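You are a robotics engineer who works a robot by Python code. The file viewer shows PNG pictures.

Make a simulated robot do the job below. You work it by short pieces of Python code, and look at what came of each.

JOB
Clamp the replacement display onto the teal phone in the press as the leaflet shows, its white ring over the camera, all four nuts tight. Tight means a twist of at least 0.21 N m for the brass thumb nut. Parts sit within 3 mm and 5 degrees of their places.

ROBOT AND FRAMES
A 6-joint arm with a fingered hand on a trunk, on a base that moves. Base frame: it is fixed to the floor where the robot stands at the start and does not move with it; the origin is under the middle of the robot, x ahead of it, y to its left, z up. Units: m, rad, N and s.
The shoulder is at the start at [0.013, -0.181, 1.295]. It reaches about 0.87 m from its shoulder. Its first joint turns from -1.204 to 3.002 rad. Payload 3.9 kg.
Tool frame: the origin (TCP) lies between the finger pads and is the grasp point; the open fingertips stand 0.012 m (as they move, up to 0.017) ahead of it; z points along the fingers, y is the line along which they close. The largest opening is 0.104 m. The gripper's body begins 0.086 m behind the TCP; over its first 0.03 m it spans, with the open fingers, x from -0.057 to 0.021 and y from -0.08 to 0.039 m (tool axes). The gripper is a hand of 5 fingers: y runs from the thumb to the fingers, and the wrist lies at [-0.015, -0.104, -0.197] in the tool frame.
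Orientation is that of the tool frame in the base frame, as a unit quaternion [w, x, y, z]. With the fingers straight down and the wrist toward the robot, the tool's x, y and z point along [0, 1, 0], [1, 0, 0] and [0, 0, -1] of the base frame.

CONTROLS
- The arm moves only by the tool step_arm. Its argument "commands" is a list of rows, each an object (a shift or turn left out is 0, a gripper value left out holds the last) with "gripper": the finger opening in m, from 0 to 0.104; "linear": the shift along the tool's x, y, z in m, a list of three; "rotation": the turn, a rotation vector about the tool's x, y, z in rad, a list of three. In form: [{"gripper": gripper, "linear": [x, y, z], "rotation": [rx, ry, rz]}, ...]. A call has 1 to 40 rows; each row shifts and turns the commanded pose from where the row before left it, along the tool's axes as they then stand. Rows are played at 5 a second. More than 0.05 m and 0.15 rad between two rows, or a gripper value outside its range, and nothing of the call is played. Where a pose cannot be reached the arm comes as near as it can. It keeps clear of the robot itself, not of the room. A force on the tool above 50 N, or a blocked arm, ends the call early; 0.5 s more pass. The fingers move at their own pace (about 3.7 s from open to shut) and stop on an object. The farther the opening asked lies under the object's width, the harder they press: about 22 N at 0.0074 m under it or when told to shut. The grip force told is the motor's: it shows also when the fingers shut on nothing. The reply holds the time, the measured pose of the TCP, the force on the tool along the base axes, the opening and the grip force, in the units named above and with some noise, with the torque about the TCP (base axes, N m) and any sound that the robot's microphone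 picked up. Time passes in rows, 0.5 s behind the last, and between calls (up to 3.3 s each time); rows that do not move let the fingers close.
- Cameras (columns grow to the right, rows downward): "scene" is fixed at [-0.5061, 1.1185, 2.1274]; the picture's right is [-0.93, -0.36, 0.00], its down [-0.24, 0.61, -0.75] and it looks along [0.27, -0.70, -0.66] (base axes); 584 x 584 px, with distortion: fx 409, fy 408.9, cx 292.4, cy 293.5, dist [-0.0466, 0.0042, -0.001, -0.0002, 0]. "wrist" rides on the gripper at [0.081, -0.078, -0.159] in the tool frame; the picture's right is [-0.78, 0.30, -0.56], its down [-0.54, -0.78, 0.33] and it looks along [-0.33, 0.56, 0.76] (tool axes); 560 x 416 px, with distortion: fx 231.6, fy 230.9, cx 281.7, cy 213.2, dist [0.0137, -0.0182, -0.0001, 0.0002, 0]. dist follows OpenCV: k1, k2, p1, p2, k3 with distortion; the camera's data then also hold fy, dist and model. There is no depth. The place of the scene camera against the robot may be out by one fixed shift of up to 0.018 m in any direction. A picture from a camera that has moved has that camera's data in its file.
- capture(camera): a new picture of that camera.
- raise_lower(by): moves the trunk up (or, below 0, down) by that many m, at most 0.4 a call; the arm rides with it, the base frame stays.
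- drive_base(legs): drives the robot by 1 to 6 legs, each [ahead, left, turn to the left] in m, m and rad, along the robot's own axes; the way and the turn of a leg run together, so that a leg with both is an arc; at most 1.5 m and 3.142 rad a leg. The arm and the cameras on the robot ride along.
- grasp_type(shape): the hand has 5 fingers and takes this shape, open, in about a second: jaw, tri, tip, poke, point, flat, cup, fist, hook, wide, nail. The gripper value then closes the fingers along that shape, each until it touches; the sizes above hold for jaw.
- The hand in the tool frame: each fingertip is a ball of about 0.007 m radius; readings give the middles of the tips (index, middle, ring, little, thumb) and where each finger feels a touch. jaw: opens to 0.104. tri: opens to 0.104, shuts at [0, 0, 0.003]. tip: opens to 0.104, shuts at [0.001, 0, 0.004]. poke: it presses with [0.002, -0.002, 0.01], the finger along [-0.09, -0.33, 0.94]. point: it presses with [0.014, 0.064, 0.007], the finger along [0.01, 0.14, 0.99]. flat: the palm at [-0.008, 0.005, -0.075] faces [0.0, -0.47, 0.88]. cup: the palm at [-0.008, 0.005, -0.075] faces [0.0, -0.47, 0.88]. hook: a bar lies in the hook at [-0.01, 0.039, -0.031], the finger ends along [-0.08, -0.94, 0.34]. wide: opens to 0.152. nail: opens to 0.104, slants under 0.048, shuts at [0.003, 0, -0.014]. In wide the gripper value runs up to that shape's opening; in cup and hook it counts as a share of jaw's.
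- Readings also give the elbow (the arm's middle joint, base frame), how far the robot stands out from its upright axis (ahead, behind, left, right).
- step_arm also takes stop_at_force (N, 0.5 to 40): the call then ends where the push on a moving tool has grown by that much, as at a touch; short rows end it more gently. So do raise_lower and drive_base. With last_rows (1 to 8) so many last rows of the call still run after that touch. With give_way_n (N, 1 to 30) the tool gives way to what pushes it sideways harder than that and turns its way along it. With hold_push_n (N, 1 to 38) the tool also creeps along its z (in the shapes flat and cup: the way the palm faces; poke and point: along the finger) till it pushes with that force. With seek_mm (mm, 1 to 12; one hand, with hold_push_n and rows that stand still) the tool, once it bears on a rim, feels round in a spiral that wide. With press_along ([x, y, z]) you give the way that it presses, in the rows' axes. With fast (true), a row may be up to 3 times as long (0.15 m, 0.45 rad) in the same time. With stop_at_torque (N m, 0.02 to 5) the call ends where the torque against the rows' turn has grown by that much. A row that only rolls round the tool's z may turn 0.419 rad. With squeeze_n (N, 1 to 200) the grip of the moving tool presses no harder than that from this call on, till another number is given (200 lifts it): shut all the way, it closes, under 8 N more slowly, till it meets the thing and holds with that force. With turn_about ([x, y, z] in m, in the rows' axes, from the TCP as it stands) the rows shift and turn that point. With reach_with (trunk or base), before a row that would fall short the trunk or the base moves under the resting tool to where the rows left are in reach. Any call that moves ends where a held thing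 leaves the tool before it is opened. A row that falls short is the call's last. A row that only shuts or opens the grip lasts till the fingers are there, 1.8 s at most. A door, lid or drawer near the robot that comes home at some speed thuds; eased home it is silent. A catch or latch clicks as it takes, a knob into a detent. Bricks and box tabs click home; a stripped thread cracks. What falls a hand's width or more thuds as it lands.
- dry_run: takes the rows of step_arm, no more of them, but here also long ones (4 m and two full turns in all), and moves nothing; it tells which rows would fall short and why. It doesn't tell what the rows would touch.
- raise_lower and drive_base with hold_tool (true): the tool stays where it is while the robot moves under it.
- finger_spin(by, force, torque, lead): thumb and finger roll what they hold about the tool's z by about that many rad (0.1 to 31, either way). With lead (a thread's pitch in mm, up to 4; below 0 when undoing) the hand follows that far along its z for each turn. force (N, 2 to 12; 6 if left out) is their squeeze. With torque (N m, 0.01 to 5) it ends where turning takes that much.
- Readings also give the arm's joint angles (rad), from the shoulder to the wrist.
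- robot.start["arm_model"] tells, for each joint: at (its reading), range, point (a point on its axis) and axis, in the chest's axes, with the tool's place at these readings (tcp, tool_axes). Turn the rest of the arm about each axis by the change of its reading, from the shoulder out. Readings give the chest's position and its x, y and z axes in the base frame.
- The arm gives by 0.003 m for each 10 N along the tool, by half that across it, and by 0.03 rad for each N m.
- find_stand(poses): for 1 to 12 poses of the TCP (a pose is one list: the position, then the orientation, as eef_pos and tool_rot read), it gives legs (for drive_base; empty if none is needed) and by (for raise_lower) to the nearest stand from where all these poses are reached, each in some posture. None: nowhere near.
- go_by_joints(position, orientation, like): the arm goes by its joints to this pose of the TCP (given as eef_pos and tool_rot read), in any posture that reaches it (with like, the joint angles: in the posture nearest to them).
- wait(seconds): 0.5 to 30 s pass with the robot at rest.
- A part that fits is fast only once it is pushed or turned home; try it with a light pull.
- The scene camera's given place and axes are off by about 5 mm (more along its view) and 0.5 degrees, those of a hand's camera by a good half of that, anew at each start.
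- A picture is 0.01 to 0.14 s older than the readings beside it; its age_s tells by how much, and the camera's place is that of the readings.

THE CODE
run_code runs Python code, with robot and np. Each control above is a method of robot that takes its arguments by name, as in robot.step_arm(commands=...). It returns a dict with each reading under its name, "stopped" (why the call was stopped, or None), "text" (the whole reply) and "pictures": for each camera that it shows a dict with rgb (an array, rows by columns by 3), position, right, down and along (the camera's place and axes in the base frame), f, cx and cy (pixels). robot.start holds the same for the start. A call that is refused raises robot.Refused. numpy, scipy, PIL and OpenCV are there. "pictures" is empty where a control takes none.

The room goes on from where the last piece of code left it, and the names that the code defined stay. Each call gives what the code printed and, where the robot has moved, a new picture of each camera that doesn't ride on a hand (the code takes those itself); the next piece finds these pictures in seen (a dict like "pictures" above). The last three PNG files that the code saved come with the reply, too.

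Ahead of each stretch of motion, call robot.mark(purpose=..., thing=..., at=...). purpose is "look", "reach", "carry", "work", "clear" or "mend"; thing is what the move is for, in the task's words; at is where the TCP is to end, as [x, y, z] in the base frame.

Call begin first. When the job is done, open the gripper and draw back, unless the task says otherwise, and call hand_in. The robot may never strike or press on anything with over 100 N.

Request:
begin()

```text
The code runs in /workdir/runs/start0.
time_s: 0.0
eef_pos: [0.5169, -0.4986, 1.0655]
tool_rot: [-0.002, 0.707, 0.707, 0.0]
wrist_force: [0.5, 0.6, 1.0]
ft_torque: [0.02, 0.0, 0.01]
gripper_width: 0.1034
gripper_force: 0.0
shape: jaw
fingertips: [[0.0061, 0.0586, 0.003], [-0.0107, 0.059, 0.0043], [-0.0284, 0.0585, 0.0001], [-0.0425, 0.0571, -0.0191], [0.0002, -0.0594, 0.003]]
joint angles: [-0.611, 2.178, 0.0, 1.679, 1.829, -0.258, 0.361]
elbow: [0.1481, -0.4526, 1.4312]
trunk travel left (down, up): [-0.398, 0.059]
robot x, y, heading: [0.0017, 0.0015, 0.006]
stands out: [0.593, 0.284, 0.284, 0.561]
chest position: [-0.0264, -0.0055, 1.2948]
chest axes: [[0.9999, 0.0, -0.0113], [0.0, 1.0, 0.004], [0.0113, -0.004, 0.9999]]
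at 0 s; pictures: scene
```

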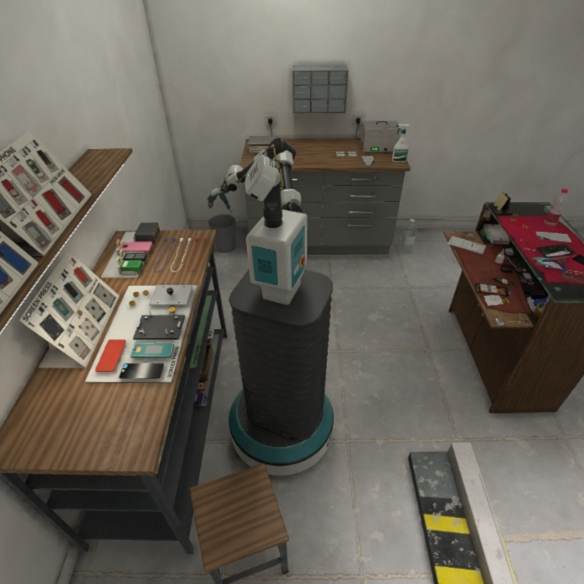

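```python
import numpy as np, cv2
from PIL import Image
s=robot.start
print(s.keys())
for k,v in s.items():
    if k!='pictures': print(k, v)
p=s['pictures']['scene']
print({k:(v if k!='rgb' else v.shape) for k,v in p.items()})
w=robot.capture(camera='wrist')
print(w.keys())
pw=w['pictures']['wrist']
print({k:(v if k!='rgb' else v.shape) for k,v in pw.items()})
Image.fromarray(pw['rgb']).resize((1120,832),Image.LANCZOS).save('w0.png')
Image.fromarray(p['rgb']).crop((0,220,230,400)).resize((1380,1080),Image.LANCZOS).save('s0.png')
```

```text
dict_keys(['stopped', 'text', 'time_s', 'eef_pos', 'tool_rot', 'wrist_force', 'ft_torque', 'gripper_width', 'gripper_force', 'shape', 'fingertips', 'joint angles', 'elbow', 'trunk travel left (down, up)', 'robot x, y, heading', 'stands out', 'chest position', 'chest axes', 'pictures', 'arm_model'])
stopped None
text time_s: 0.0
eef_pos: [0.5169, -0.4986, 1.0655]
tool_rot: [-0.002, 0.707, 0.707, 0.0]
wrist_force: [0.5, 0.6, 1.0]
ft_torque: [0.02, 0.0, 0.01]
gripper_width: 0.1034
gripper_force: 0.0
shape: jaw
fingertips: [[0.0061, 0.0586, 0.003], [-0.0107, 0.059, 0.0043], [-0.0284, 0.0585, 0.0001], [-0.0425, 0.0571, -0.0191], [0.0002, -0.0594, 0.003]]
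joint angles: [-0.611, 2.178, 0.0, 1.679, 1.829, -0.258, 0.361]
elbow: [0.1481, -0.4526, 1.4312]
trunk travel left (down, up): [-0.398, 0.059]
robot x, y, heading: [0.0017, 0.0015, 0.006]
stands out: [0.593, 0.284, 0.284, 0.561]
chest position: [-0.0264, -0.0055, 1.2948]
chest axes: [[0.9999, 0.0, -0.0113], [0.0, 1.0, 0.004], [0.0113, -0.004, 0.9999]]
time_s 0.0
eef_pos [0.5169, -0.4986, 1.0655]
tool_rot [-0.002, 0.707, 0.707, 0.0]
wrist_force [0.5, 0.6, 1.0]
ft_torque [0.02, 0.0, 0.01]
gripper_width 0.1034
gripper_force 0.0
shape jaw
fingertips [[0.0061, 0.0586, 0.003], [-0.0107, 0.059, 0.0043], [-0.0284, 0.0585, 0.0001], [-0.0425, 0.0571, -0.0191], [0.0002, -0.0594, 0.003]]
joint angles [-0.611, 2.178, 0.0, 1.679, 1.829, -0.258, 0.361]
elbow [0.1481, -0.4526, 1.4312]
trunk travel left (down, up) [-0.398, 0.059]
robot x, y, heading [0.0017, 0.0015, 0.006]
stands out [0.593, 0.284, 0.284, 0.561]
chest position [-0.0264, -0.0055, 1.2948]
chest axes [[0.9999, 0.0, -0.0113], [0.0, 1.0, 0.004], [0.0113, -0.004, 0.9999]]
arm_model {'at': [-0.61139, 2.17817, 0.0, 1.67848, 1.82841, -0.25779, 0.36111], 'range': [[-1.15192, 2.96706], [-0.40143, 2.56563], [0.0, 0.0], [0.03491, 2.51327], [-2.86234, 2.86234], [-2.00713, 2.00713], [-3.00197, 3.00197]], 'point': [[0.0389, -0.1065, 0.0015], [0.0389, -0.1762, 0.0018], [0.0713, -0.2575, 0.0485], [0.1716, -0.4474, 0.1405], [0.2595, -0.4634, 0.0924], [0.4374, -0.5034, -0.0218], [0.471, -0.5037, -0.0653]], 'axis': [[0.0, -1.0, 0.004], [-0.8193, 0.0023, 0.5733], [0.0, 0.0, 0.0], [0.4708, 0.5733, 0.6705], [0.7794, 0.0858, -0.6206], [0.2798, -0.934, 0.2222], [0.6108, -0.0054, -0.7918]], 'slides': [False, False, False, False, False, False, False], 'tcp': [0.5441, -0.4897, -0.2179], 'tool_axes': [[-0.0001, 1.0, -0.0069], [0.9999, 0.0002, 0.0112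], [0.0112, -0.0069, -0.9999]]}
{'position': array([-0.5061,  1.1185,  2.1274]), 'right': array([-0.9333, -0.3592,  0.    ]), 'down': array([-0.2363,  0.6138, -0.7533]), 'along': array([ 0.2706, -0.703 , -0.6577]), 'f': 409.0, 'cx': 292.4, 'cy': 293.5, 'fy': 408.9, 'dist': array([-0.0466,  0.0042, -0.001 , -0.0002,  0.    ]), 'model': 'radial', 'age_s': 0.031, 'rgb': (584, 584, 3)}
dict_keys(['stopped', 'text', 'taken', 'pictures'])
{'position': array([ 0.4372, -0.4174,  1.2249]), 'right': array([ 0.2968, -0.7773,  0.5546]), 'down': array([-0.7772, -0.5341, -0.3327]), 'along': array([ 0.5548, -0.3322, -0.7627]), 'f': 231.6, 'cx': 281.7, 'cy': 213.2, 'fy': 230.9, 'dist': array([ 0.0137, -0.0182, -0.0001,  0.0002,  0.    ]), 'model': 'radial', 'age_s': 0.052, 'rgb': (416, 560, 3)}
at 0 s; pictures: w0.png, s0.png
```

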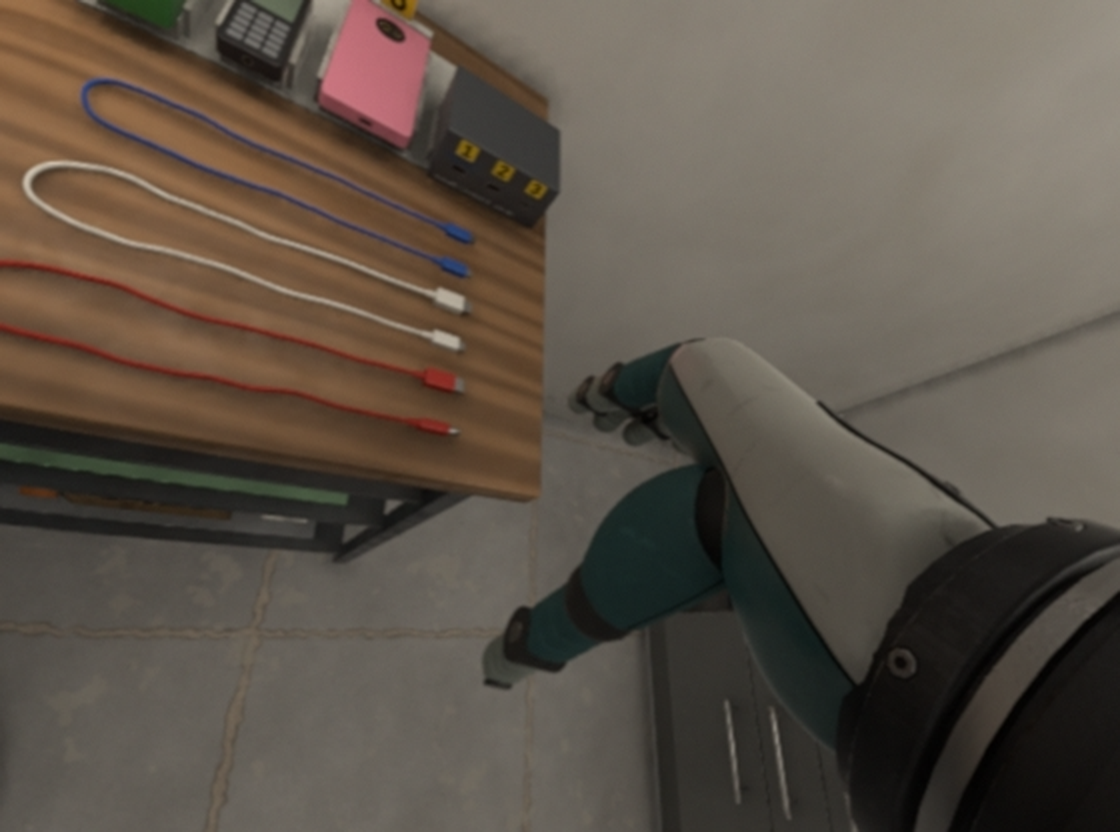

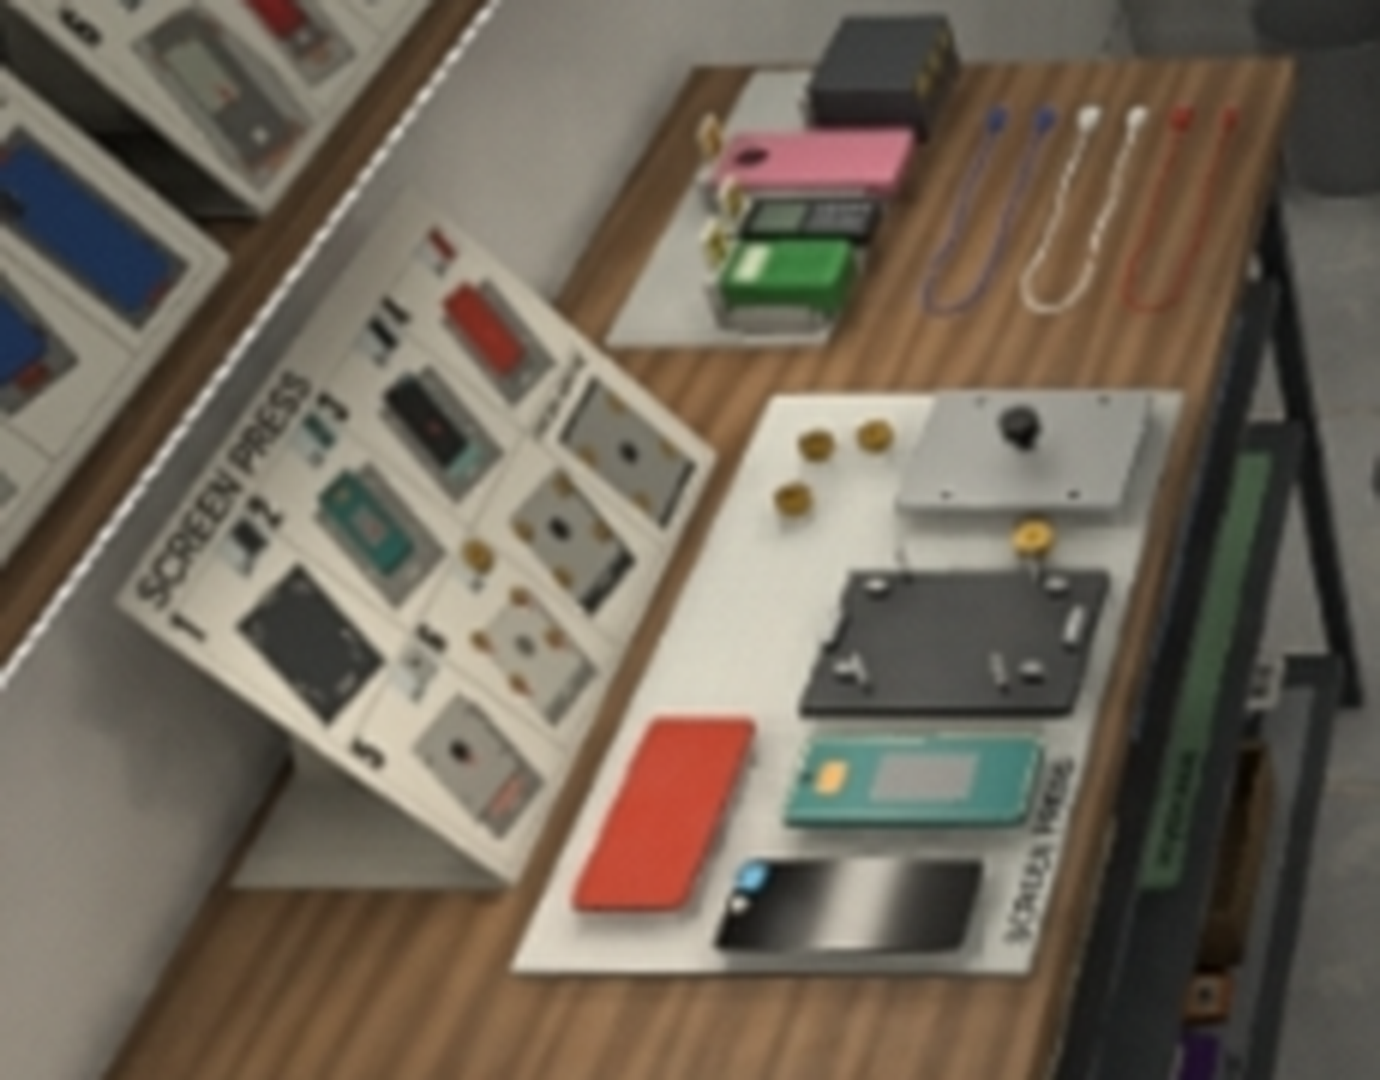

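```python
from scipy.spatial.transform import Rotation as Rot
np.set_printoptions(precision=4,suppress=True,linewidth=160)
def Kof(p): return np.array([[p['f'],0,p['cx']],[0,p.get('fy',p['f']),p['cy']],[0,0,1.]])
def Rof(p): return np.stack([p['right'],p['down'],p['along']],1)
def ray(p,u,v):
    n=cv2.undistortPoints(np.array([[[u,v]]],float),Kof(p),np.array(p['dist'],float)).ravel()
    d=Rof(p)@np.array([n[0],n[1],1]); return np.array(p['position']),d/np.linalg.norm(d)
def onz(p,u,v,z):
    o,d=ray(p,u,v); return o+d*(z-o[2])/d[2]
def proj(p,X):
    X=np.atleast_2d(np.array(X,float)); c=(X-np.array(p['position']))@Rof(p)
    uv,_=cv2.projectPoints(c.reshape(-1,1,3),np.zeros(3),np.zeros(3),Kof(p),np.array(p['dist'],float)); return uv.reshape(-1,2)
def tri(obs):
    A=np.zeros((3,3));b=np.zeros(3);rs=[]
    for p,u,v in obs:
        o,d=ray(p,u,v);M=np.eye(3)-np.outer(d,d);A+=M;b+=M@o;rs.append((o,M))
    X=np.linalg.solve(A,b);return X,[round(float(np.linalg.norm(M@(X-o))),4) for o,M in rs]
def cap(cam,n=6):
    ps=[robot.capture(camera=cam)['pictures'][cam] for i in range(n)]
    p=dict(ps[-1]); p['rgb']=np.mean([q['rgb'].astype(float) for q in ps],0).round().astype(np.uint8)
    for k in ['position','right','down','along']: p[k]=np.mean([q[k] for q in ps],0)
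    return p
def ortho(p,x0,x1,y0,y1,z,res=0.0005):
    # picture: up = +x, left=+y
    xs=np.arange(x1,x0,-res);ys=np.arange(y1,y0,-res)
    X,Y=np.meshgrid(xs,ys,indexing='ij');P=np.stack([X,Y,np.full_like(X,z)],-1).reshape(-1,3)
    c=(P-np.array(p['position']))@Rof(p);x=c[:,0]/c[:,2];y=c[:,1]/c[:,2];r2=x*x+y*y;k1,k2,p1,p2,k3=p['dist']
    f=1+k1*r2+k2*r2*r2;xd=x*f+2*p1*x*y+p2*(r2+2*x*x);yd=y*f+p1*(r2+2*y*y)+2*p2*x*y
    u=(xd*p['f']+p['cx']);v=(yd*p['fy']+p['cy']);u[(c[:,2]<0.01)|(r2>3.2)]=-50
    return cv2.remap(p['rgb'],u.reshape(X.shape).astype(np.float32),v.reshape(X.shape).astype(np.float32),cv2.INTER_CUBIC)
def orthog(p,x0,x1,y0,y1,z,res=0.0005,step=0.02,name=None,gain=1.0):
    im=ortho(p,x0,x1,y0,y1,z,res); im=np.clip(im*gain,0,255).astype(np.uint8); ov=im.copy()
    for x in np.arange(np.ceil(x0/step)*step,x1,step):
        r=int(round((x1-x)/res));cv2.line(ov,(0,r),(im.shape[1],r),(0,255,255),1)
    for y in np.arange(np.ceil(y0/step)*step,y1,step):
        c=int(round((y1-y)/res));cv2.line(ov,(c,0),(c,im.shape[0]),(0,255,255),1)
    im=cv2.addWeighted(im,0.8,ov,0.2,0)
    for x in np.arange(np.ceil(x0/step)*step,x1,step):
        r=int(round((x1-x)/res));cv2.putText(im,'%.2f'%x,(0,r-2),0,0.4,(255,255,0),1)
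    for y in np.arange(np.ceil(y0/step)*step,y1,step):
        c=int(round((y1-y)/res));cv2.putText(im,'%.2f'%y,(c+1,12),0,0.4,(255,255,0),1)
    if name: Image.fromarray(im).save(name)
    return im
def crop(p,u0,v0,u1,v1,k,name,gain=1.0,step=10,pts=None):
    im=cv2.resize(p['rgb'][v0:v1,u0:u1],None,fx=k,fy=k,interpolation=cv2.INTER_CUBIC); im=np.clip(im*gain,0,255).astype(np.uint8)
    if step:
        for u in range((u0//step+1)*step,u1,step):
            c=int((u-u0+.5)*k);cv2.line(im,(c,0),(c,6),(255,255,0),1);cv2.putText(im,str(u),(c-10,18),0,0.35,(255,255,0),1)
        for v in range((v0//step+1)*step,v1,step):
            r=int((v-v0+.5)*k);cv2.line(im,(0,r),(6,r),(255,255,0),1);cv2.putText(im,str(v),(8,r+4),0,0.35,(255,255,0),1)
    if pts is not None:
        for u,v in proj(p,pts): cv2.circle(im,(int(round((u-u0+.5)*k-.5)),int(round((v-v0+.5)*k-.5))),1,(255,0,255),-1)
    Image.fromarray(im).save(name)
S0=cap('scene',12); W0=pw
print(tri([(S0,215.6,229.5),(W0,269.5,248)]))
print(tri([(S0,124.9,245.6),(W0,195,14.5)]))
print(tri([(S0,181.3,239.3),(W0,225.5,149.5)]))
print(tri([(S0,196.6,239.3),(W0,220,189.5)]))
print(tri([(S0,165.7,239.5),(W0,228,116.5)]))
crop(S0,10,245,130,375,8,'a.png')
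crop(S0,80,275,205,390,9,'b.png')
```

```text
(array([ 0.6081, -0.5681,  0.8836]), [0.0001, 0.0001])
(array([ 0.9554, -0.2226,  0.9089]), [0.002, 0.002])
(array([ 0.7365, -0.4159,  0.8809]), [0.0012, 0.0012])
(array([ 0.6563, -0.4448,  0.882 ]), [0.0014, 0.0014])
(array([ 0.8157, -0.3846,  0.8784]), [0.0033, 0.0033])
at 0 s; pictures: a.png, b.png
```

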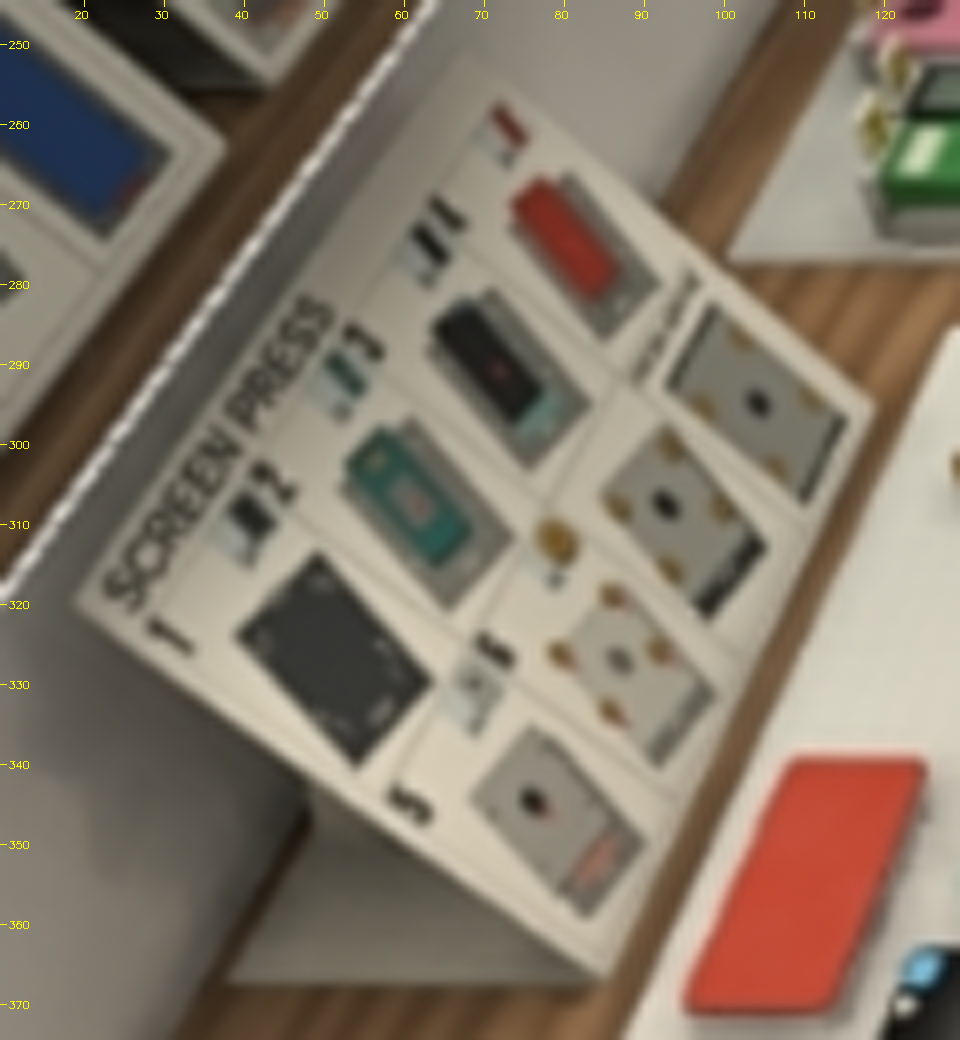

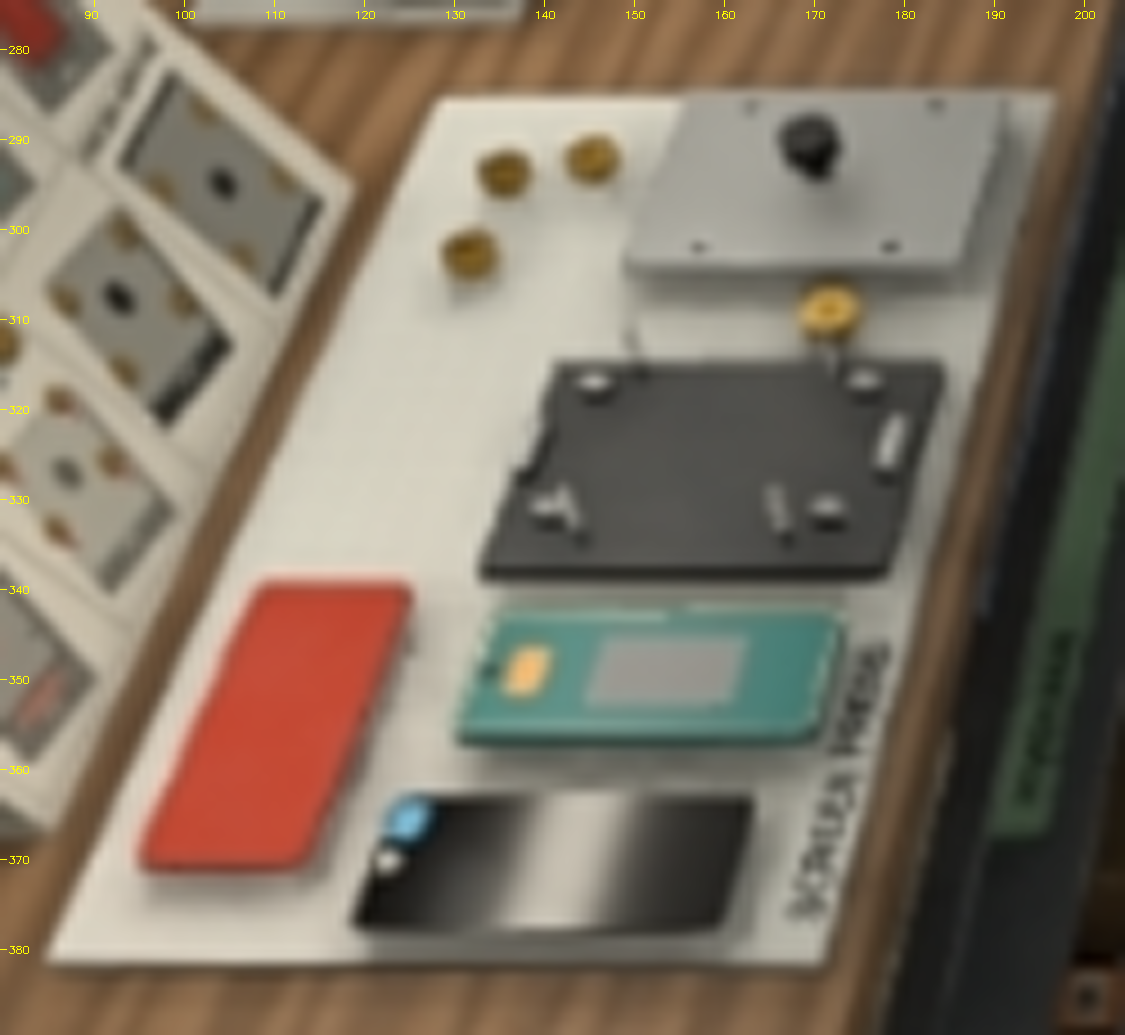

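```python
orthog(S0,0.25,0.95,-0.3,0.6,0.88,res=0.0008,step=0.05,name='a.png')
orthog(S0,-0.8,1.3,-1.0,1.3,0.0,res=0.0025,step=0.2,name='b.png')
for n,uv in dict(m1=(85,381.5),m2=(171,381.7),m3=(196.7,284.6),m4=(128,285.3),t1=(215.6,229.5),t2=(157,472),lf1=(85.5,366.5),lf2=(118.7,295.5),lfb=(38,367.3)).items(): print(n,onz(S0,*uv,0.88))
```

```text
m1 [0.5542 0.5361 0.88  ]
m2 [0.2504 0.4164 0.88  ]
m3 [ 0.456 -0.111  0.88 ]
m4 [0.7619 0.0123 0.88  ]
t1 [ 0.6113 -0.573   0.88  ]
t2 [0.0969 0.7284 0.88  ]
lf1 [0.6032 0.4785 0.88  ]
lf2 [0.7554 0.0889 0.88  ]
lfb [0.7763 0.552  0.88  ]
at 0 s; pictures: a.png, b.png
```

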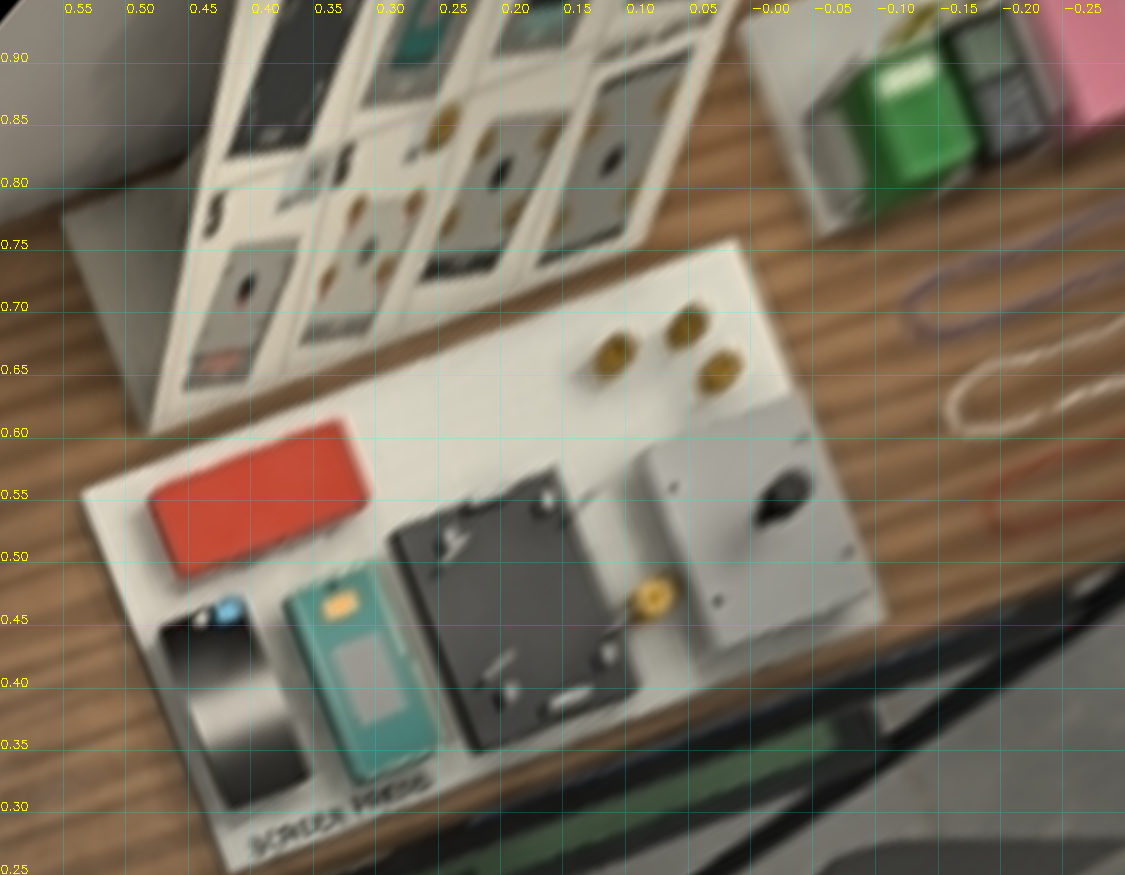

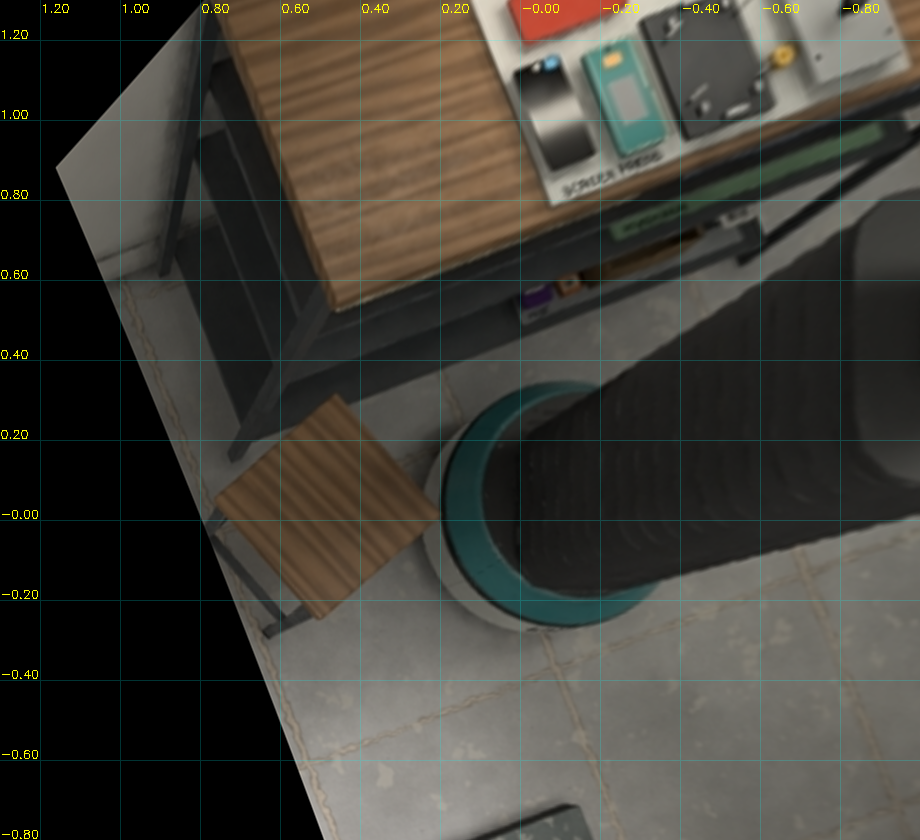

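```python
from scipy.optimize import least_squares
AM=s['arm_model']
TH=np.radians(21.5)
A=np.array([np.cos(TH),np.sin(TH),0]);B=np.array([-np.sin(TH),np.cos(TH),0]);Z=np.array([0,0,1.])
def ab(P): P=np.array(P); return np.stack([P@A,P@B,P[...,2]],-1)
def xy(a,b,z): return a*A+b*B+z*Z
def Rdown(yaw):  # yaw (deg, base frame) of tool y
    y=np.array([np.cos(np.radians(yaw)),np.sin(np.radians(yaw)),0]);z=-Z;return np.stack([np.cross(y,z),y,z],1)
def q_of(R): q=Rot.from_matrix(R).as_quat(); return [float(q[3]),float(q[0]),float(q[1]),float(q[2])]
def R_of(q): return Rot.from_quat([q[1],q[2],q[3],q[0]]).as_matrix()
def fk(q):
    T=np.eye(4);pts=[]
    for i in range(7):
        ax=np.array(AM['axis'][i]);pt=np.array(AM['point'][i]);pts.append((T@np.r_[pt,1])[:3])
        if np.linalg.norm(ax)<.5: continue
        R=Rot.from_rotvec(ax/np.linalg.norm(ax)*(q[i]-AM['at'][i])).as_matrix();M=np.eye(4);M[:3,:3]=R;M[:3,3]=pt-R@pt;T=T@M
    return (T@np.r_[AM['tcp'],1])[:3],T[:3,:3]@np.array(AM['tool_axes']).T,np.array(pts)
C0=np.array(s['chest position']);CR0=np.array(s['chest axes']).T
p_,R_,_=fk(AM['at']);print(C0+CR0@p_, CR0@R_)
idx=[0,1,3,4,5,6];lo=np.array(AM['range'])[idx,0];hi=np.array(AM['range'])[idx,1]
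def ik(P,R,base=(0,0,0),dz=0,q0=None):
    Rb=Rot.from_euler('z',base[2]).as_matrix();C=Rb@C0+np.array([base[0],base[1],dz]);CR=Rb@CR0
    Pc=CR.T@(P-C);Rc=CR.T@R
    def f(x):
        q=np.zeros(7);q[idx]=x;p,r,_=fk(q);return np.r_[p-Pc,0.2*Rot.from_matrix(r@Rc.T).as_rotvec()]
    x0=np.array(AM['at'] if q0 is None else q0)[idx]
    r=least_squares(f,np.clip(x0,lo+1e-3,hi-1e-3),bounds=(lo,hi));q=np.zeros(7);q[idx]=r.x
    return q,np.linalg.norm(r.fun),(fk(q)[2]@CR.T+C)
for n,(uv,z) in dict(phone=((151.5,349),0.9),disp=((141,370),0.9),pad=((110,355),0.9),base=((159,326),0.89),knob=((169.5,290),0.93),n0=((171.5,309),0.93),n1=((145.5,292),0.89),n2=((135.5,293.5),0.89),n3=((131.5,302.5),0.89),edge=((157,472),.88),lf1=((85.5,366.5),.88),lf2=((118.7,295.5),.88)).items():
    P=onz(S0,*uv,z);print(n,P,ab(P))
tests=dict(phone=([0.39,0.33,0.9],111.5),disp=([0.37,0.43,0.9],111.5),pad=([0.535,0.40,0.9],21.5),press=([0.455,0.205,0.9],111.5),knob=([0.51,0.02,0.93],66),nut=([0.68,0.06,0.89],45),stud=([0.39,0.23,0.93],66))
for h in [0,21.5,45,66]:
    print('heading',h)
    for n,(P,yw) in tests.items():
        q,e,pts=ik(np.array(P),Rdown(yw),(0,0,np.radians(h)));print(' ',n,q.round(2),round(e,4),'elbow',pts[3].round(2))
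print(robot.find_stand(poses=[list(P)+q_of(Rdown(yw)) for P,yw in tests.values()]))
```

```text
[ 0.5152 -0.4943  1.0688] [[-0.0002  0.9999 -0.0001]
 [ 1.      0.0002 -0.0029]
 [-0.0029 -0.0001 -1.    ]]
phone [0.4005 0.3206 0.9   ] [0.4901 0.1515 0.9   ]
disp [0.3751 0.4234 0.9   ] [0.5042 0.2564 0.9   ]
pad [0.5351 0.407  0.9   ] [0.6471 0.1826 0.9   ]
base [0.4551 0.1945 0.89  ] [0.4947 0.0142 0.89  ]
knob [0.5128 0.0157 0.93  ] [ 0.4828 -0.1733  0.93  ]
n0 [0.4334 0.119  0.93  ] [ 0.4469 -0.0481  0.93  ]
n1 [0.6436 0.0315 0.89  ] [ 0.6104 -0.2066  0.89  ]
n2 [0.6808 0.0572 0.89  ] [ 0.6544 -0.1963  0.89  ]
n3 [0.659  0.1151 0.89  ] [ 0.6553 -0.1345  0.89  ]
edge [0.0969 0.7284 0.88  ] [0.3571 0.6422 0.88  ]
lf1 [0.6032 0.4785 0.88  ] [0.7366 0.2241 0.88  ]
lf2 [0.7554 0.0889 0.88  ] [ 0.7354 -0.1941  0.88  ]
heading 0
  phone [-1.03  2.57  0.    2.44  1.2   0.82 -0.6 ] 0.436 elbow [ 0.27 -0.36  1.41]
  disp [-1.04  2.57  0.    2.51  1.23  0.85 -0.7 ] 0.5195 elbow [ 0.27 -0.36  1.41]
  pad [-0.98  2.57  0.    2.39  1.68  0.97  0.18] 0.5612 elbow [ 0.26 -0.36  1.42]
  press [-1.01  2.57  0.    2.26  1.12  0.78 -0.42] 0.3492 elbow [ 0.26 -0.36  1.42]
  knob [-1.    2.57  0.    2.06  1.31  0.74  0.15] 0.2109 elbow [ 0.26 -0.36  1.42]
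  nut [-1.08  2.57  0.    1.83  1.41  0.84  0.4 ] 0.3403 elbow [ 0.27 -0.36  1.4 ]
  stud [-1.01  2.57  0.    2.45  1.51  0.88 -0.27] 0.3436 elbow [ 0.26 -0.36  1.42]
heading 21.5
  phone [-1.02  2.57  0.    2.2   1.25  0.82 -0.23] 0.3227 elbow [ 0.38 -0.24  1.41]
  disp [-1.    2.57  0.    2.27  1.28  0.87 -0.3 ] 0.4134 elbow [ 0.38 -0.24  1.42]
  pad [-0.99  2.57  0.    2.04  1.62  0.75  0.82] 0.4328 elbow [ 0.38 -0.24  1.42]
  press [-1.06  2.57  0.    2.03  1.14  0.75 -0.05] 0.2165 elbow [ 0.38 -0.24  1.4 ]
  knob [-1.03  2.57  0.    1.95  1.47  0.5   0.36] 0.0713 elbow [ 0.38 -0.24  1.41]
  nut [-1.15  2.57  0.    1.56  1.35  0.56  0.87] 0.162 elbow [ 0.39 -0.23  1.38]
  stud [-0.99  2.57  0.    2.27  1.63  0.79  0.05] 0.2379 elbow [ 0.38 -0.24  1.42]
heading 45
  phone [-1.09  2.57  0.    1.96  1.29  0.72  0.16] 0.1712 elbow [ 0.45 -0.06  1.4 ]
  disp [-1.06  2.57  0.    1.97  1.32  0.8   0.13] 0.2615 elbow [ 0.45 -0.06  1.4 ]
  pad [-1.    2.57  0.    1.89 -0.21 -0.51  3.  ] 0.2259 elbow [ 0.44 -0.07  1.42]
  press [-1.13  2.57  0.    1.86  1.18  0.57  0.29] 0.0544 elbow [ 0.45 -0.06  1.38]
  knob [-0.83  2.21  0.    2.06  2.86  0.23 -0.95] 0.0147 elbow [ 0.44 -0.19  1.4 ]
  nut [-1.15  2.52  0.    1.58  2.55  0.25 -0.04] 0.0189 elbow [ 0.46 -0.07  1.37]
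  stud [-0.98  2.57  0.    2.24  2.13  0.68 -0.01] 0.1192 elbow [ 0.44 -0.07  1.42]
heading 66
  phone [-1.11  2.57  0.    1.93  1.65  0.48  0.14] 0.0368 elbow [0.44 0.1  1.39]
  disp [-1.15  2.57  0.    1.75  1.35  0.63  0.48] 0.1071 elbow [0.44 0.11 1.38]
  pad [-1.15  2.57  0.    1.67  0.32 -0.42  2.93] 0.0585 elbow [0.44 0.11 1.38]
  press [-0.91  2.12  0.    2.07  1.95  0.11 -0.5 ] 0.0 elbow [ 0.49 -0.04  1.38]
  knob [-0.94  1.18  0.    2.29 -0.14 -1.07  1.21] 0.1083 elbow [ 0.42 -0.26  1.2 ]
  nut [-0.78  1.48  0.    1.59  0.62 -0.32  1.14] 0.0324 elbow [ 0.47 -0.2   1.25]
  stud [-0.99  2.57  0.    2.31  2.86  0.8  -0.37] 0.0337 elbow [0.44 0.09 1.42]
{'stopped': None, 'text': 'legs: None\nby: None', 'legs': None, 'by': None, 'pictures': {}}
at 0 s; pictures: scene
```

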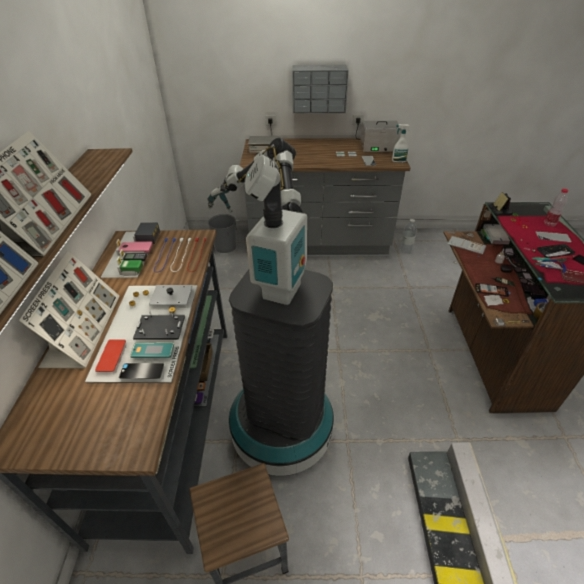

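```python
import time
AX=np.array(AM['axis'],float);AX[idx]/=np.linalg.norm(AX[idx],axis=1)[:,None];PT=np.array(AM['point']);Q0=np.array(AM['at']);TC=np.array(AM['tcp']);TA=np.array(AM['tool_axes']).T
def rodv(ax,t):
    K=np.array([[0,-ax[2],ax[1]],[ax[2],0,-ax[0]],[-ax[1],ax[0],0]]);return np.eye(3)+np.sin(t)[:,None,None]*K+(1-np.cos(t))[:,None,None]*(K@K)
def fkv(X):
    n=len(X);R=np.tile(np.eye(3),(n,1,1));t=np.zeros((n,3));ps=[];axs=[]
    for j,i in enumerate(idx):
        ps.append(R@PT[i]+t);axs.append(R@AX[i]);Ri=rodv(AX[i],X[:,j]-Q0[i]);t=t+np.einsum('nij,nj->ni',R,PT[i]-Ri@PT[i]);R=R@Ri
    return R@TC+t,R@TA,np.stack(ps,1),np.stack(axs,1)
def ikv(Pc,Rc,X,it=60):
    X=X.copy()
    for k in range(it):
        p,R,ps,axs=fkv(X);e=np.concatenate([Pc-p,0.3*Rot.from_matrix(Rc@R.transpose(0,2,1)).as_rotvec()],1)
        J=np.concatenate([np.cross(axs,p[:,None]-ps),0.3*axs],2).transpose(0,2,1)
        d=np.linalg.solve(J.transpose(0,2,1)@J+1e-4*np.eye(6),(J.transpose(0,2,1)@e[...,None]))[...,0]
        d*=np.minimum(1,0.5/(np.abs(d).max(1,keepdims=True)+1e-9));X=np.clip(X+d,lo,hi)
    return X,np.linalg.norm(e,axis=1),ps
def chest(base,dz):
    Rb=Rot.from_euler('z',base[2]).as_matrix();return Rb@C0+np.array([base[0],base[1],dz]),Rb@CR0
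rng=np.random.default_rng(0)
def allik(P,R,base,dz,n=40):
    C,CR=chest(base,dz);X,e,ps=ikv(CR.T@(np.array(P)-C),CR.T@R,rng.uniform(lo,hi,(n,6)))
    out=[]
    for x,ee,pp in zip(X,e,ps):
        if ee<1e-3 and not any(np.abs(x-o[0]).max()<0.1 for o in out): out.append((x,pp@CR.T+C))
    return out
t=time.time()
for h in [0,45,70,90,110]:
  for dz in [0,-0.2]:
    print('heading',h,dz)
    for n,(P,yw) in tests.items():
        print('  ',n,[ (x.round(1).tolist(),round(pp[2][2],2)) for x,pp in allik(P,Rdown(yw),(0,0,np.radians(h)),dz)])
print(time.time()-t)
```

```text
heading 0 0
   phone []
   disp []
   pad []
   press []
   knob [([0.5, -0.1, 1.4, -2.7, 1.6, 2.1], np.float64(1.02))]
   nut []
   stud []
heading 0 -0.2
   phone []
   disp []
   pad []
   press []
   knob [([0.9, -0.1, 1.5, -2.6, 2.0, 2.4], np.float64(0.9))]
   nut [([1.3, -0.2, 0.5, -2.8, 1.3, 2.5], np.float64(1.02)), ([1.2, -0.4, 0.7, 0.2, -1.4, -0.5], np.float64(1.02))]
   stud []
heading 45 0
   phone [([0.5, -0.2, 1.6, 0.3, -1.7, -1.0], np.float64(1.02)), ([0.5, 0.0, 1.4, -2.5, 1.5, 2.0], np.float64(1.01))]
   disp [([0.7, -0.1, 1.0, -2.7, 1.4, 2.0], np.float64(1.06)), ([0.7, -0.4, 1.2, 0.2, -1.5, -1.0], np.float64(1.07))]
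   pad [([0.8, -0.3, 0.8, -0.6, -1.1, 0.7], np.float64(1.09)), ([0.8, -0.1, 1.1, 2.8, 1.2, -2.7], np.float64(1.07))]
   press [([0.3, 0.2, 1.8, 0.8, -1.8, -0.9], np.float64(1.0)), ([0.4, 0.4, 1.5, -2.2, 1.6, 2.0], np.float64(1.02))]
   knob [([-0.5, 1.3, 2.2, 0.8, -0.7, 0.5], np.float64(1.22)), ([-0.8, 2.1, 2.0, -2.8, 0.1, -1.6], np.float64(1.4)), ([-0.4, 1.4, 1.8, -1.8, 0.6, 3.0], np.float64(1.23)), ([-0.6, 1.5, 2.2, 0.7, -0.5, 0.6], np.float64(1.25))]
   nut [([0.3, 0.6, 1.5, 0.6, -1.2, -0.0], np.float64(1.04)), ([0.3, 0.8, 1.2, -2.2, 1.0, 2.8], np.float64(1.08))]
   stud [([0.2, 0.2, 2.0, -2.8, 1.5, 2.9], np.float64(0.98)), ([0.2, -0.4, 2.1, -0.1, -1.6, -0.5], np.float64(0.99))]
heading 45 -0.2
   phone [([0.8, 0.0, 1.6, -2.5, 2.0, 2.3], np.float64(0.88))]
   disp [([0.9, -0.2, 1.2, -2.7, 1.8, 2.3], np.float64(0.92))]
   pad [([1.0, -0.1, 1.3, 2.8, 1.7, -2.8], np.float64(0.94)), ([1.0, -0.4, 1.1, -0.6, -1.5, 0.5], np.float64(0.95))]
   press [([0.7, 0.4, 1.6, -2.1, 1.9, 2.4], np.float64(0.88))]
   knob []
   nut [([-0.6, 2.2, 1.5, -0.7, 0.4, 2.9], np.float64(1.22)), ([0.6, 0.8, 1.8, 0.8, -1.6, 0.1], np.float64(0.91)), ([-0.6, 2.2, 1.8, 1.5, -0.3, 0.8], np.float64(1.25))]
   stud []
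heading 70 0
   phone [([0.2, 0.7, 1.6, -2.1, 1.3, 2.4], np.float64(1.04)), ([0.1, 0.4, 2.0, 0.8, -1.5, -0.5], np.float64(1.0))]
   disp [([0.4, 0.1, 1.7, 0.5, -1.5, -0.6], np.float64(1.0)), ([0.4, 0.4, 1.4, -2.3, 1.3, 2.3], np.float64(1.03))]
   pad [([0.5, 0.1, 1.4, -0.3, -1.4, 0.8], np.float64(1.02))]
   press [([-0.4, 1.3, 1.7, -1.4, 0.7, 2.2], np.float64(1.2)), ([-0.8, 1.7, 1.8, -0.6, 0.3, 1.7], np.float64(1.29)), ([-0.8, 2.0, 2.0, 2.8, -0.1, -1.4], np.float64(1.37))]
   knob []
   nut []
   stud [([-0.3, 0.4, 2.4, 0.2, -1.4, 0.4], np.float64(1.0)), ([-1.0, 1.9, 2.3, -0.1, -0.8, 2.0], np.float64(1.33)), ([-0.3, 1.2, 2.2, -2.5, 1.1, -2.4], np.float64(1.16))]
heading 70 -0.2
   phone [([-0.5, 2.2, 1.9, -0.5, 0.3, 2.2], np.float64(1.25)), ([0.5, 0.8, 1.8, -1.9, 1.6, 2.8], np.float64(0.91)), ([0.5, 0.6, 2.2, 1.1, -1.8, -0.1], np.float64(0.87))]
   disp [([0.8, 0.4, 1.6, -2.3, 1.8, 2.6], np.float64(0.9)), ([0.7, 0.2, 1.9, 0.6, -2.0, -0.4], np.float64(0.87))]
   pad [([0.8, 0.2, 1.6, -0.3, -1.9, 0.6], np.float64(0.88))]
   press []
   knob []
   nut []
   stud []
heading 90 0
   phone []
   disp [([-0.1, 0.8, 1.9, 0.9, -1.1, -0.1], np.float64(1.07)), ([-0.0, 1.0, 1.6, -1.9, 0.9, 2.7], np.float64(1.11)), ([-1.0, 2.3, 1.6, -2.0, -0.2, -2.3], np.float64(1.38)), ([-1.0, 2.4, 1.9, 2.4, 0.3, -0.4], np.float64(1.39))]
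   pad [([0.0, 1.1, 1.6, -2.7, 1.4, -1.9], np.float64(1.14)), ([-1.0, 2.0, 1.8, 0.6, -0.8, 2.5], np.float64(1.35)), ([0.0, 0.7, 1.7, 0.1, -1.5, 1.3], np.float64(1.05)), ([-1.1, 2.3, 1.5, -2.0, 0.6, -1.0], np.float64(1.37))]
   press []
   knob []
   nut []
   stud []
heading 90 -0.2
   phone []
   disp [([-0.1, 1.7, 1.8, -1.3, 0.8, 2.9], np.float64(1.14)), ([0.2, 1.4, 1.8, -1.6, 1.1, 2.9], np.float64(1.04))]
   pad [([-0.1, 1.5, 2.0, 0.8, -1.6, 1.7], np.float64(1.08)), ([0.2, 1.2, 2.0, 0.6, -1.8, 1.4], np.float64(0.98)), ([-0.2, 1.9, 1.7, -1.9, 1.2, -1.6], np.float64(1.2)), ([0.2, 1.4, 1.7, -2.3, 1.6, -1.9], np.float64(1.06))]
   press []
   knob []
   nut []
   stud []
heading 110 0
   phone []
   disp []
   pad []
   press []
   knob []
   nut []
   stud []
heading 110 -0.2
   phone []
   disp []
   pad []
   press []
   knob []
   nut []
   stud []
1.7126951217651367
at 0 s; pictures: none, as the robot has not moved
```

```python
def Rb_(yaw): return Rdown(np.degrees(TH)+yaw)
def sv(X):
    p,R,ps,axs=fkv(X);J=np.concatenate([np.cross(axs,p[:,None]-ps),0.3*axs],2);return np.linalg.svd(J,compute_uv=False)[:,-1]
def ikm(Ps,Rs,base,dz,x0=(0.3,0.3,1.6,0.3,-1.4,0.)):
    C,CR=chest(base,dz);Pc=(np.array(Ps)-C)@CR;Rc=CR.T@np.array(Rs)
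    X,e,ps=ikv(Pc,Rc,np.tile(np.array(x0,float),(len(Pc),1)),30);return X,e,ps@CR.T+C
PL=[('phone',.49,.1515,.90,90),('disp',.504,.256,.9,90),('pad',.647,.183,.9,0),('press',.495,.014,.9,90),('pressup',.495,.014,1.0,90),
('knob',.483,-.173,.93,45),('knob2',.495,.014,.97,45),('n1',.61,-.207,.89,45),('n2',.654,-.196,.89,45),('n3',.655,-.1345,.89,45)]
for a_ in (.447,.543):
    for b_ in (-.048,.07):
        for yw in (10,60): PL.append(('st',a_,b_,.93,yw))
Ps=[xy(*p[1:4]) for p in PL];Rs=[Rb_(p[4]) for p in PL]
res=[]
for a_ in [0.0,-0.05,-0.1,-0.15]:
  for b_ in [-0.3,-0.2,-0.1,-0.05,0,0.05]:
    for h in range(30,91,5):
      for dz in [0,0.04]:
        c=xy(a_,b_,0);X,e,ps=ikm(Ps,Rs,(c[0],c[1],np.radians(h)),dz)
        if e.max()<1e-3: res.append((a_,b_,h,dz,np.minimum(X-lo,hi-X).min(),sv(X).min(),ps[:,2,2].min()))
res=np.array(res);sc=np.minimum(res[:,4]/0.4,res[:,5]/0.08)
print(res[np.argsort(-sc)[:25]])
print(res[(res[:,0]==0)&(res[:,1]==0)])
for z in (1.25,1.3,1.35,1.4): print(z,ab(onz(S0,132,149,z)),ab(onz(S0,0,331,z)),ab(onz(S0,88,149,z)))
print('back corner',ab(onz(S0,116,231,.88)))
for z in (1.05,1.1,1.15): print('leaflet top',z,ab(onz(S0,19,320,z)),ab(onz(S0,68,252,z)))
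for z in (0.45,0.55): print('stool',[ab(onz(S0,*uv,z)) for uv in [(265,465),(190,487),(289,539),(206,571)]])
```

```text
[[-0.05    0.05   45.      0.04    0.1221  0.0393  1.0085]
 [-0.05    0.     50.      0.04    0.0884  0.0111  1.0049]]
[]
1.25 [ 0.8182 -1.0132  1.25  ] [0.8142 0.3874 1.25  ] [ 1.0725 -1.0239  1.25  ]
1.3 [ 0.7681 -0.8856  1.3   ] [0.7643 0.4352 1.3   ] [ 1.0079 -0.8957  1.3   ]
1.35 [ 0.718 -0.758  1.35 ] [0.7144 0.483  1.35  ] [ 0.9433 -0.7675  1.35  ]
1.4 [ 0.6679 -0.6304  1.4   ] [0.6646 0.5308 1.4   ] [ 0.8787 -0.6393  1.4   ]
back corner [ 0.9262 -0.7498  0.88  ]
leaflet top 1.05 [0.9695 0.1383 1.05  ] [ 0.96   -0.3055  1.05  ]
leaflet top 1.1 [0.9217 0.1888 1.1   ] [ 0.9127 -0.2344  1.1   ]
leaflet top 1.15 [0.8738 0.2393 1.15  ] [ 0.8653 -0.1633  1.15  ]
stool [array([0.0487, 0.41  , 0.45  ]), array([0.3512, 0.5034, 0.45  ]), array([-0.0525,  0.6999,  0.45  ]), array([0.2429, 0.805 , 0.45  ])]
stool [array([0.0422, 0.4587, 0.55  ]), array([0.3266, 0.5465, 0.55  ]), array([-0.053 ,  0.7313,  0.55  ]), array([0.2248, 0.8301, 0.55  ])]
at 0 s; pictures: none, as the robot has not moved
```

```python
def show(PL,a_,b_,h,dz,x0=(0.3,0.3,1.6,0.3,-1.4,0.)):
    c=xy(a_,b_,0);X,e,ps=ikm([xy(*p[1:4]) for p in PL],[Rb_(p[4]) for p in PL],(c[0],c[1],np.radians(h)),dz,x0)
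    for p,x,ee,pp,s_ in zip(PL,X,e,ps,sv(X)): print(p,x.round(2),round(ee,3),'sv',round(s_,3),'elb',ab(pp[2]).round(2))
show(PL,0,0,50,0.0)
def search(PL,top=8):
    Ps=[xy(*p[1:4]) for p in PL];Rs=[Rb_(p[4]) for p in PL];res=[]
    for a_ in [0.03,0.0,-0.05,-0.1,-0.15,-0.2]:
      for b_ in [-0.3,-0.2,-0.1,-0.05,0,0.05]:
        for h in range(20,91,5):
            c=xy(a_,b_,0);X,e,ps=ikm(Ps,Rs,(c[0],c[1],np.radians(h)),0)
            if e.max()<1e-3: res.append((a_,b_,h,0,np.minimum(X-lo,hi-X).min(),sv(X).min(),ps[:,2,2].min()))
    res=np.array(res);sc=np.minimum(res[:,4]/0.4,res[:,5]/0.08)
    print(res[np.argsort(-sc)[:top]]);print(res[(res[:,0]==0)&(res[:,1]==0)])
search(PL[:5]);search(PL[5:])
```

```text
('phone', 0.49, 0.1515, 0.9, 90) [ 0.42 -0.1   1.67  0.46 -1.71 -0.9 ] 0.0 sv 0.133 elb [ 0.22 -0.05  1.01]
('disp', 0.504, 0.256, 0.9, 90) [ 0.62 -0.27  1.29  0.29 -1.53 -0.91] 0.0 sv 0.117 elb [0.24 0.02 1.05]
('pad', 0.647, 0.183, 0.9, 0) [ 0.74 -0.24  0.91 -0.58 -1.15  0.72] 0.0 sv 0.091 elb [0.27 0.03 1.08]
('press', 0.495, 0.014, 0.9, 90) [ 0.22  0.35  1.9   0.91 -1.66 -0.79] 0.0 sv 0.107 elb [ 0.23 -0.21  1.  ]
('pressup', 0.495, 0.014, 1.0, 90) [ 0.35  0.45  2.06  1.06 -1.82 -0.56] 0.0 sv 0.086 elb [ 0.28 -0.22  1.02]
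('knob', 0.483, -0.173, 0.93, 45) [-0.61  1.49  2.28  1.04 -0.49  0.33] 0.148 sv 0.005 elb [ 0.21 -0.42  1.13]
('knob2', 0.495, 0.014, 0.97, 45) [ 0.19  0.14  2.19  0.3  -1.72 -0.12] 0.0 sv 0.079 elb [ 0.2  -0.15  0.98]
('n1', 0.61, -0.207, 0.89, 45) [-0.05  0.99  1.68  1.14 -0.94 -0.25] 0.0 sv 0.071 elb [ 0.25 -0.39  1.11]
('n2', 0.654, -0.196, 0.89, 45) [ 0.21  0.82  1.47  1.05 -1.1  -0.4 ] 0.0 sv 0.085 elb [ 0.28 -0.33  1.08]
('n3', 0.655, -0.1345, 0.89, 45) [ 0.3   0.66  1.5   0.86 -1.19 -0.35] 0.0 sv 0.101 elb [ 0.28 -0.28  1.05]
('st', 0.447, -0.048, 0.93, 10) [-0.08 -0.04  2.29 -0.22 -1.58  0.23] 0.0 sv 0.079 elb [ 0.09 -0.14  0.96]
('st', 0.447, -0.048, 0.93, 60) [-0.16  0.63  2.32  0.75 -1.35 -0.09] 0.0 sv 0.056 elb [ 0.18 -0.33  1.03]
('st', 0.447, 0.07, 0.93, 10) [ 0.08 -0.4   2.04 -0.63 -1.4   0.06] 0.056 sv 0.105 elb [ 0.08 -0.02  0.99]
('st', 0.447, 0.07, 0.93, 60) [ 0.14 -0.11  2.14  0.22 -1.71 -0.47] 0.0 sv 0.088 elb [ 0.14 -0.09  0.97]
('st', 0.543, -0.048, 0.93, 10) [ 0.13  0.18  2.02 -0.03 -1.54  0.35] 0.0 sv 0.101 elb [ 0.19 -0.17  0.98]
('st', 0.543, -0.048, 0.93, 60) [ 0.13  0.58  1.98  0.83 -1.41 -0.27] 0.0 sv 0.089 elb [ 0.24 -0.28  1.02]
('st', 0.543, 0.07, 0.93, 10) [ 0.31 -0.22  1.79 -0.4  -1.46  0.24] 0.0 sv 0.129 elb [ 0.17 -0.03  1.  ]
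('st', 0.543, 0.07, 0.93, 60) [ 0.35  0.09  1.83  0.41 -1.59 -0.42] 0.0 sv 0.119 elb [ 0.23 -0.11  0.99]
[[-0.05    0.05   55.      0.      0.3689  0.0683  1.0089]
 [-0.05    0.     60.      0.      0.4006  0.0652  1.0098]
 [-0.05   -0.05   65.      0.      0.4196  0.0644  1.0129]
 [-0.1     0.05   60.      0.      0.4619  0.0622  1.0322]
 [-0.05    0.     55.      0.      0.3024  0.0692  1.0164]
 [-0.05    0.05   50.      0.      0.2888  0.0797  1.015 ]
 [ 0.03   -0.2    80.      0.      0.2968  0.0576  1.0029]
 [-0.1     0.     65.      0.      0.5045  0.0552  1.0328]]
[[ 0.      0.     45.      0.      0.0452  0.0774  0.9939]
 [ 0.      0.     50.      0.      0.1283  0.086   0.9978]
 [ 0.      0.     55.      0.      0.2193  0.0704  0.9953]
 [ 0.      0.     60.      0.      0.3193  0.0433  0.9897]]
[[-0.1    -0.3    75.      0.      0.2398  0.0687  1.001 ]
 [-0.1    -0.3    80.      0.      0.3324  0.0442  0.9934]
 [-0.05   -0.3    80.      0.      0.2259  0.0376  0.9841]
 [-0.1    -0.05   55.      0.      0.185   0.0376  0.9752]
 [-0.1    -0.3    70.      0.      0.1544  0.0479  1.0056]
 [-0.1    -0.2    70.      0.      0.2437  0.0305  0.9812]
 [-0.1    -0.2    65.      0.      0.1486  0.0725  0.9882]
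 [-0.1    -0.1    60.      0.      0.1916  0.0286  0.9755]]
[]
at 0 s; pictures: none, as the robot has not moved
```

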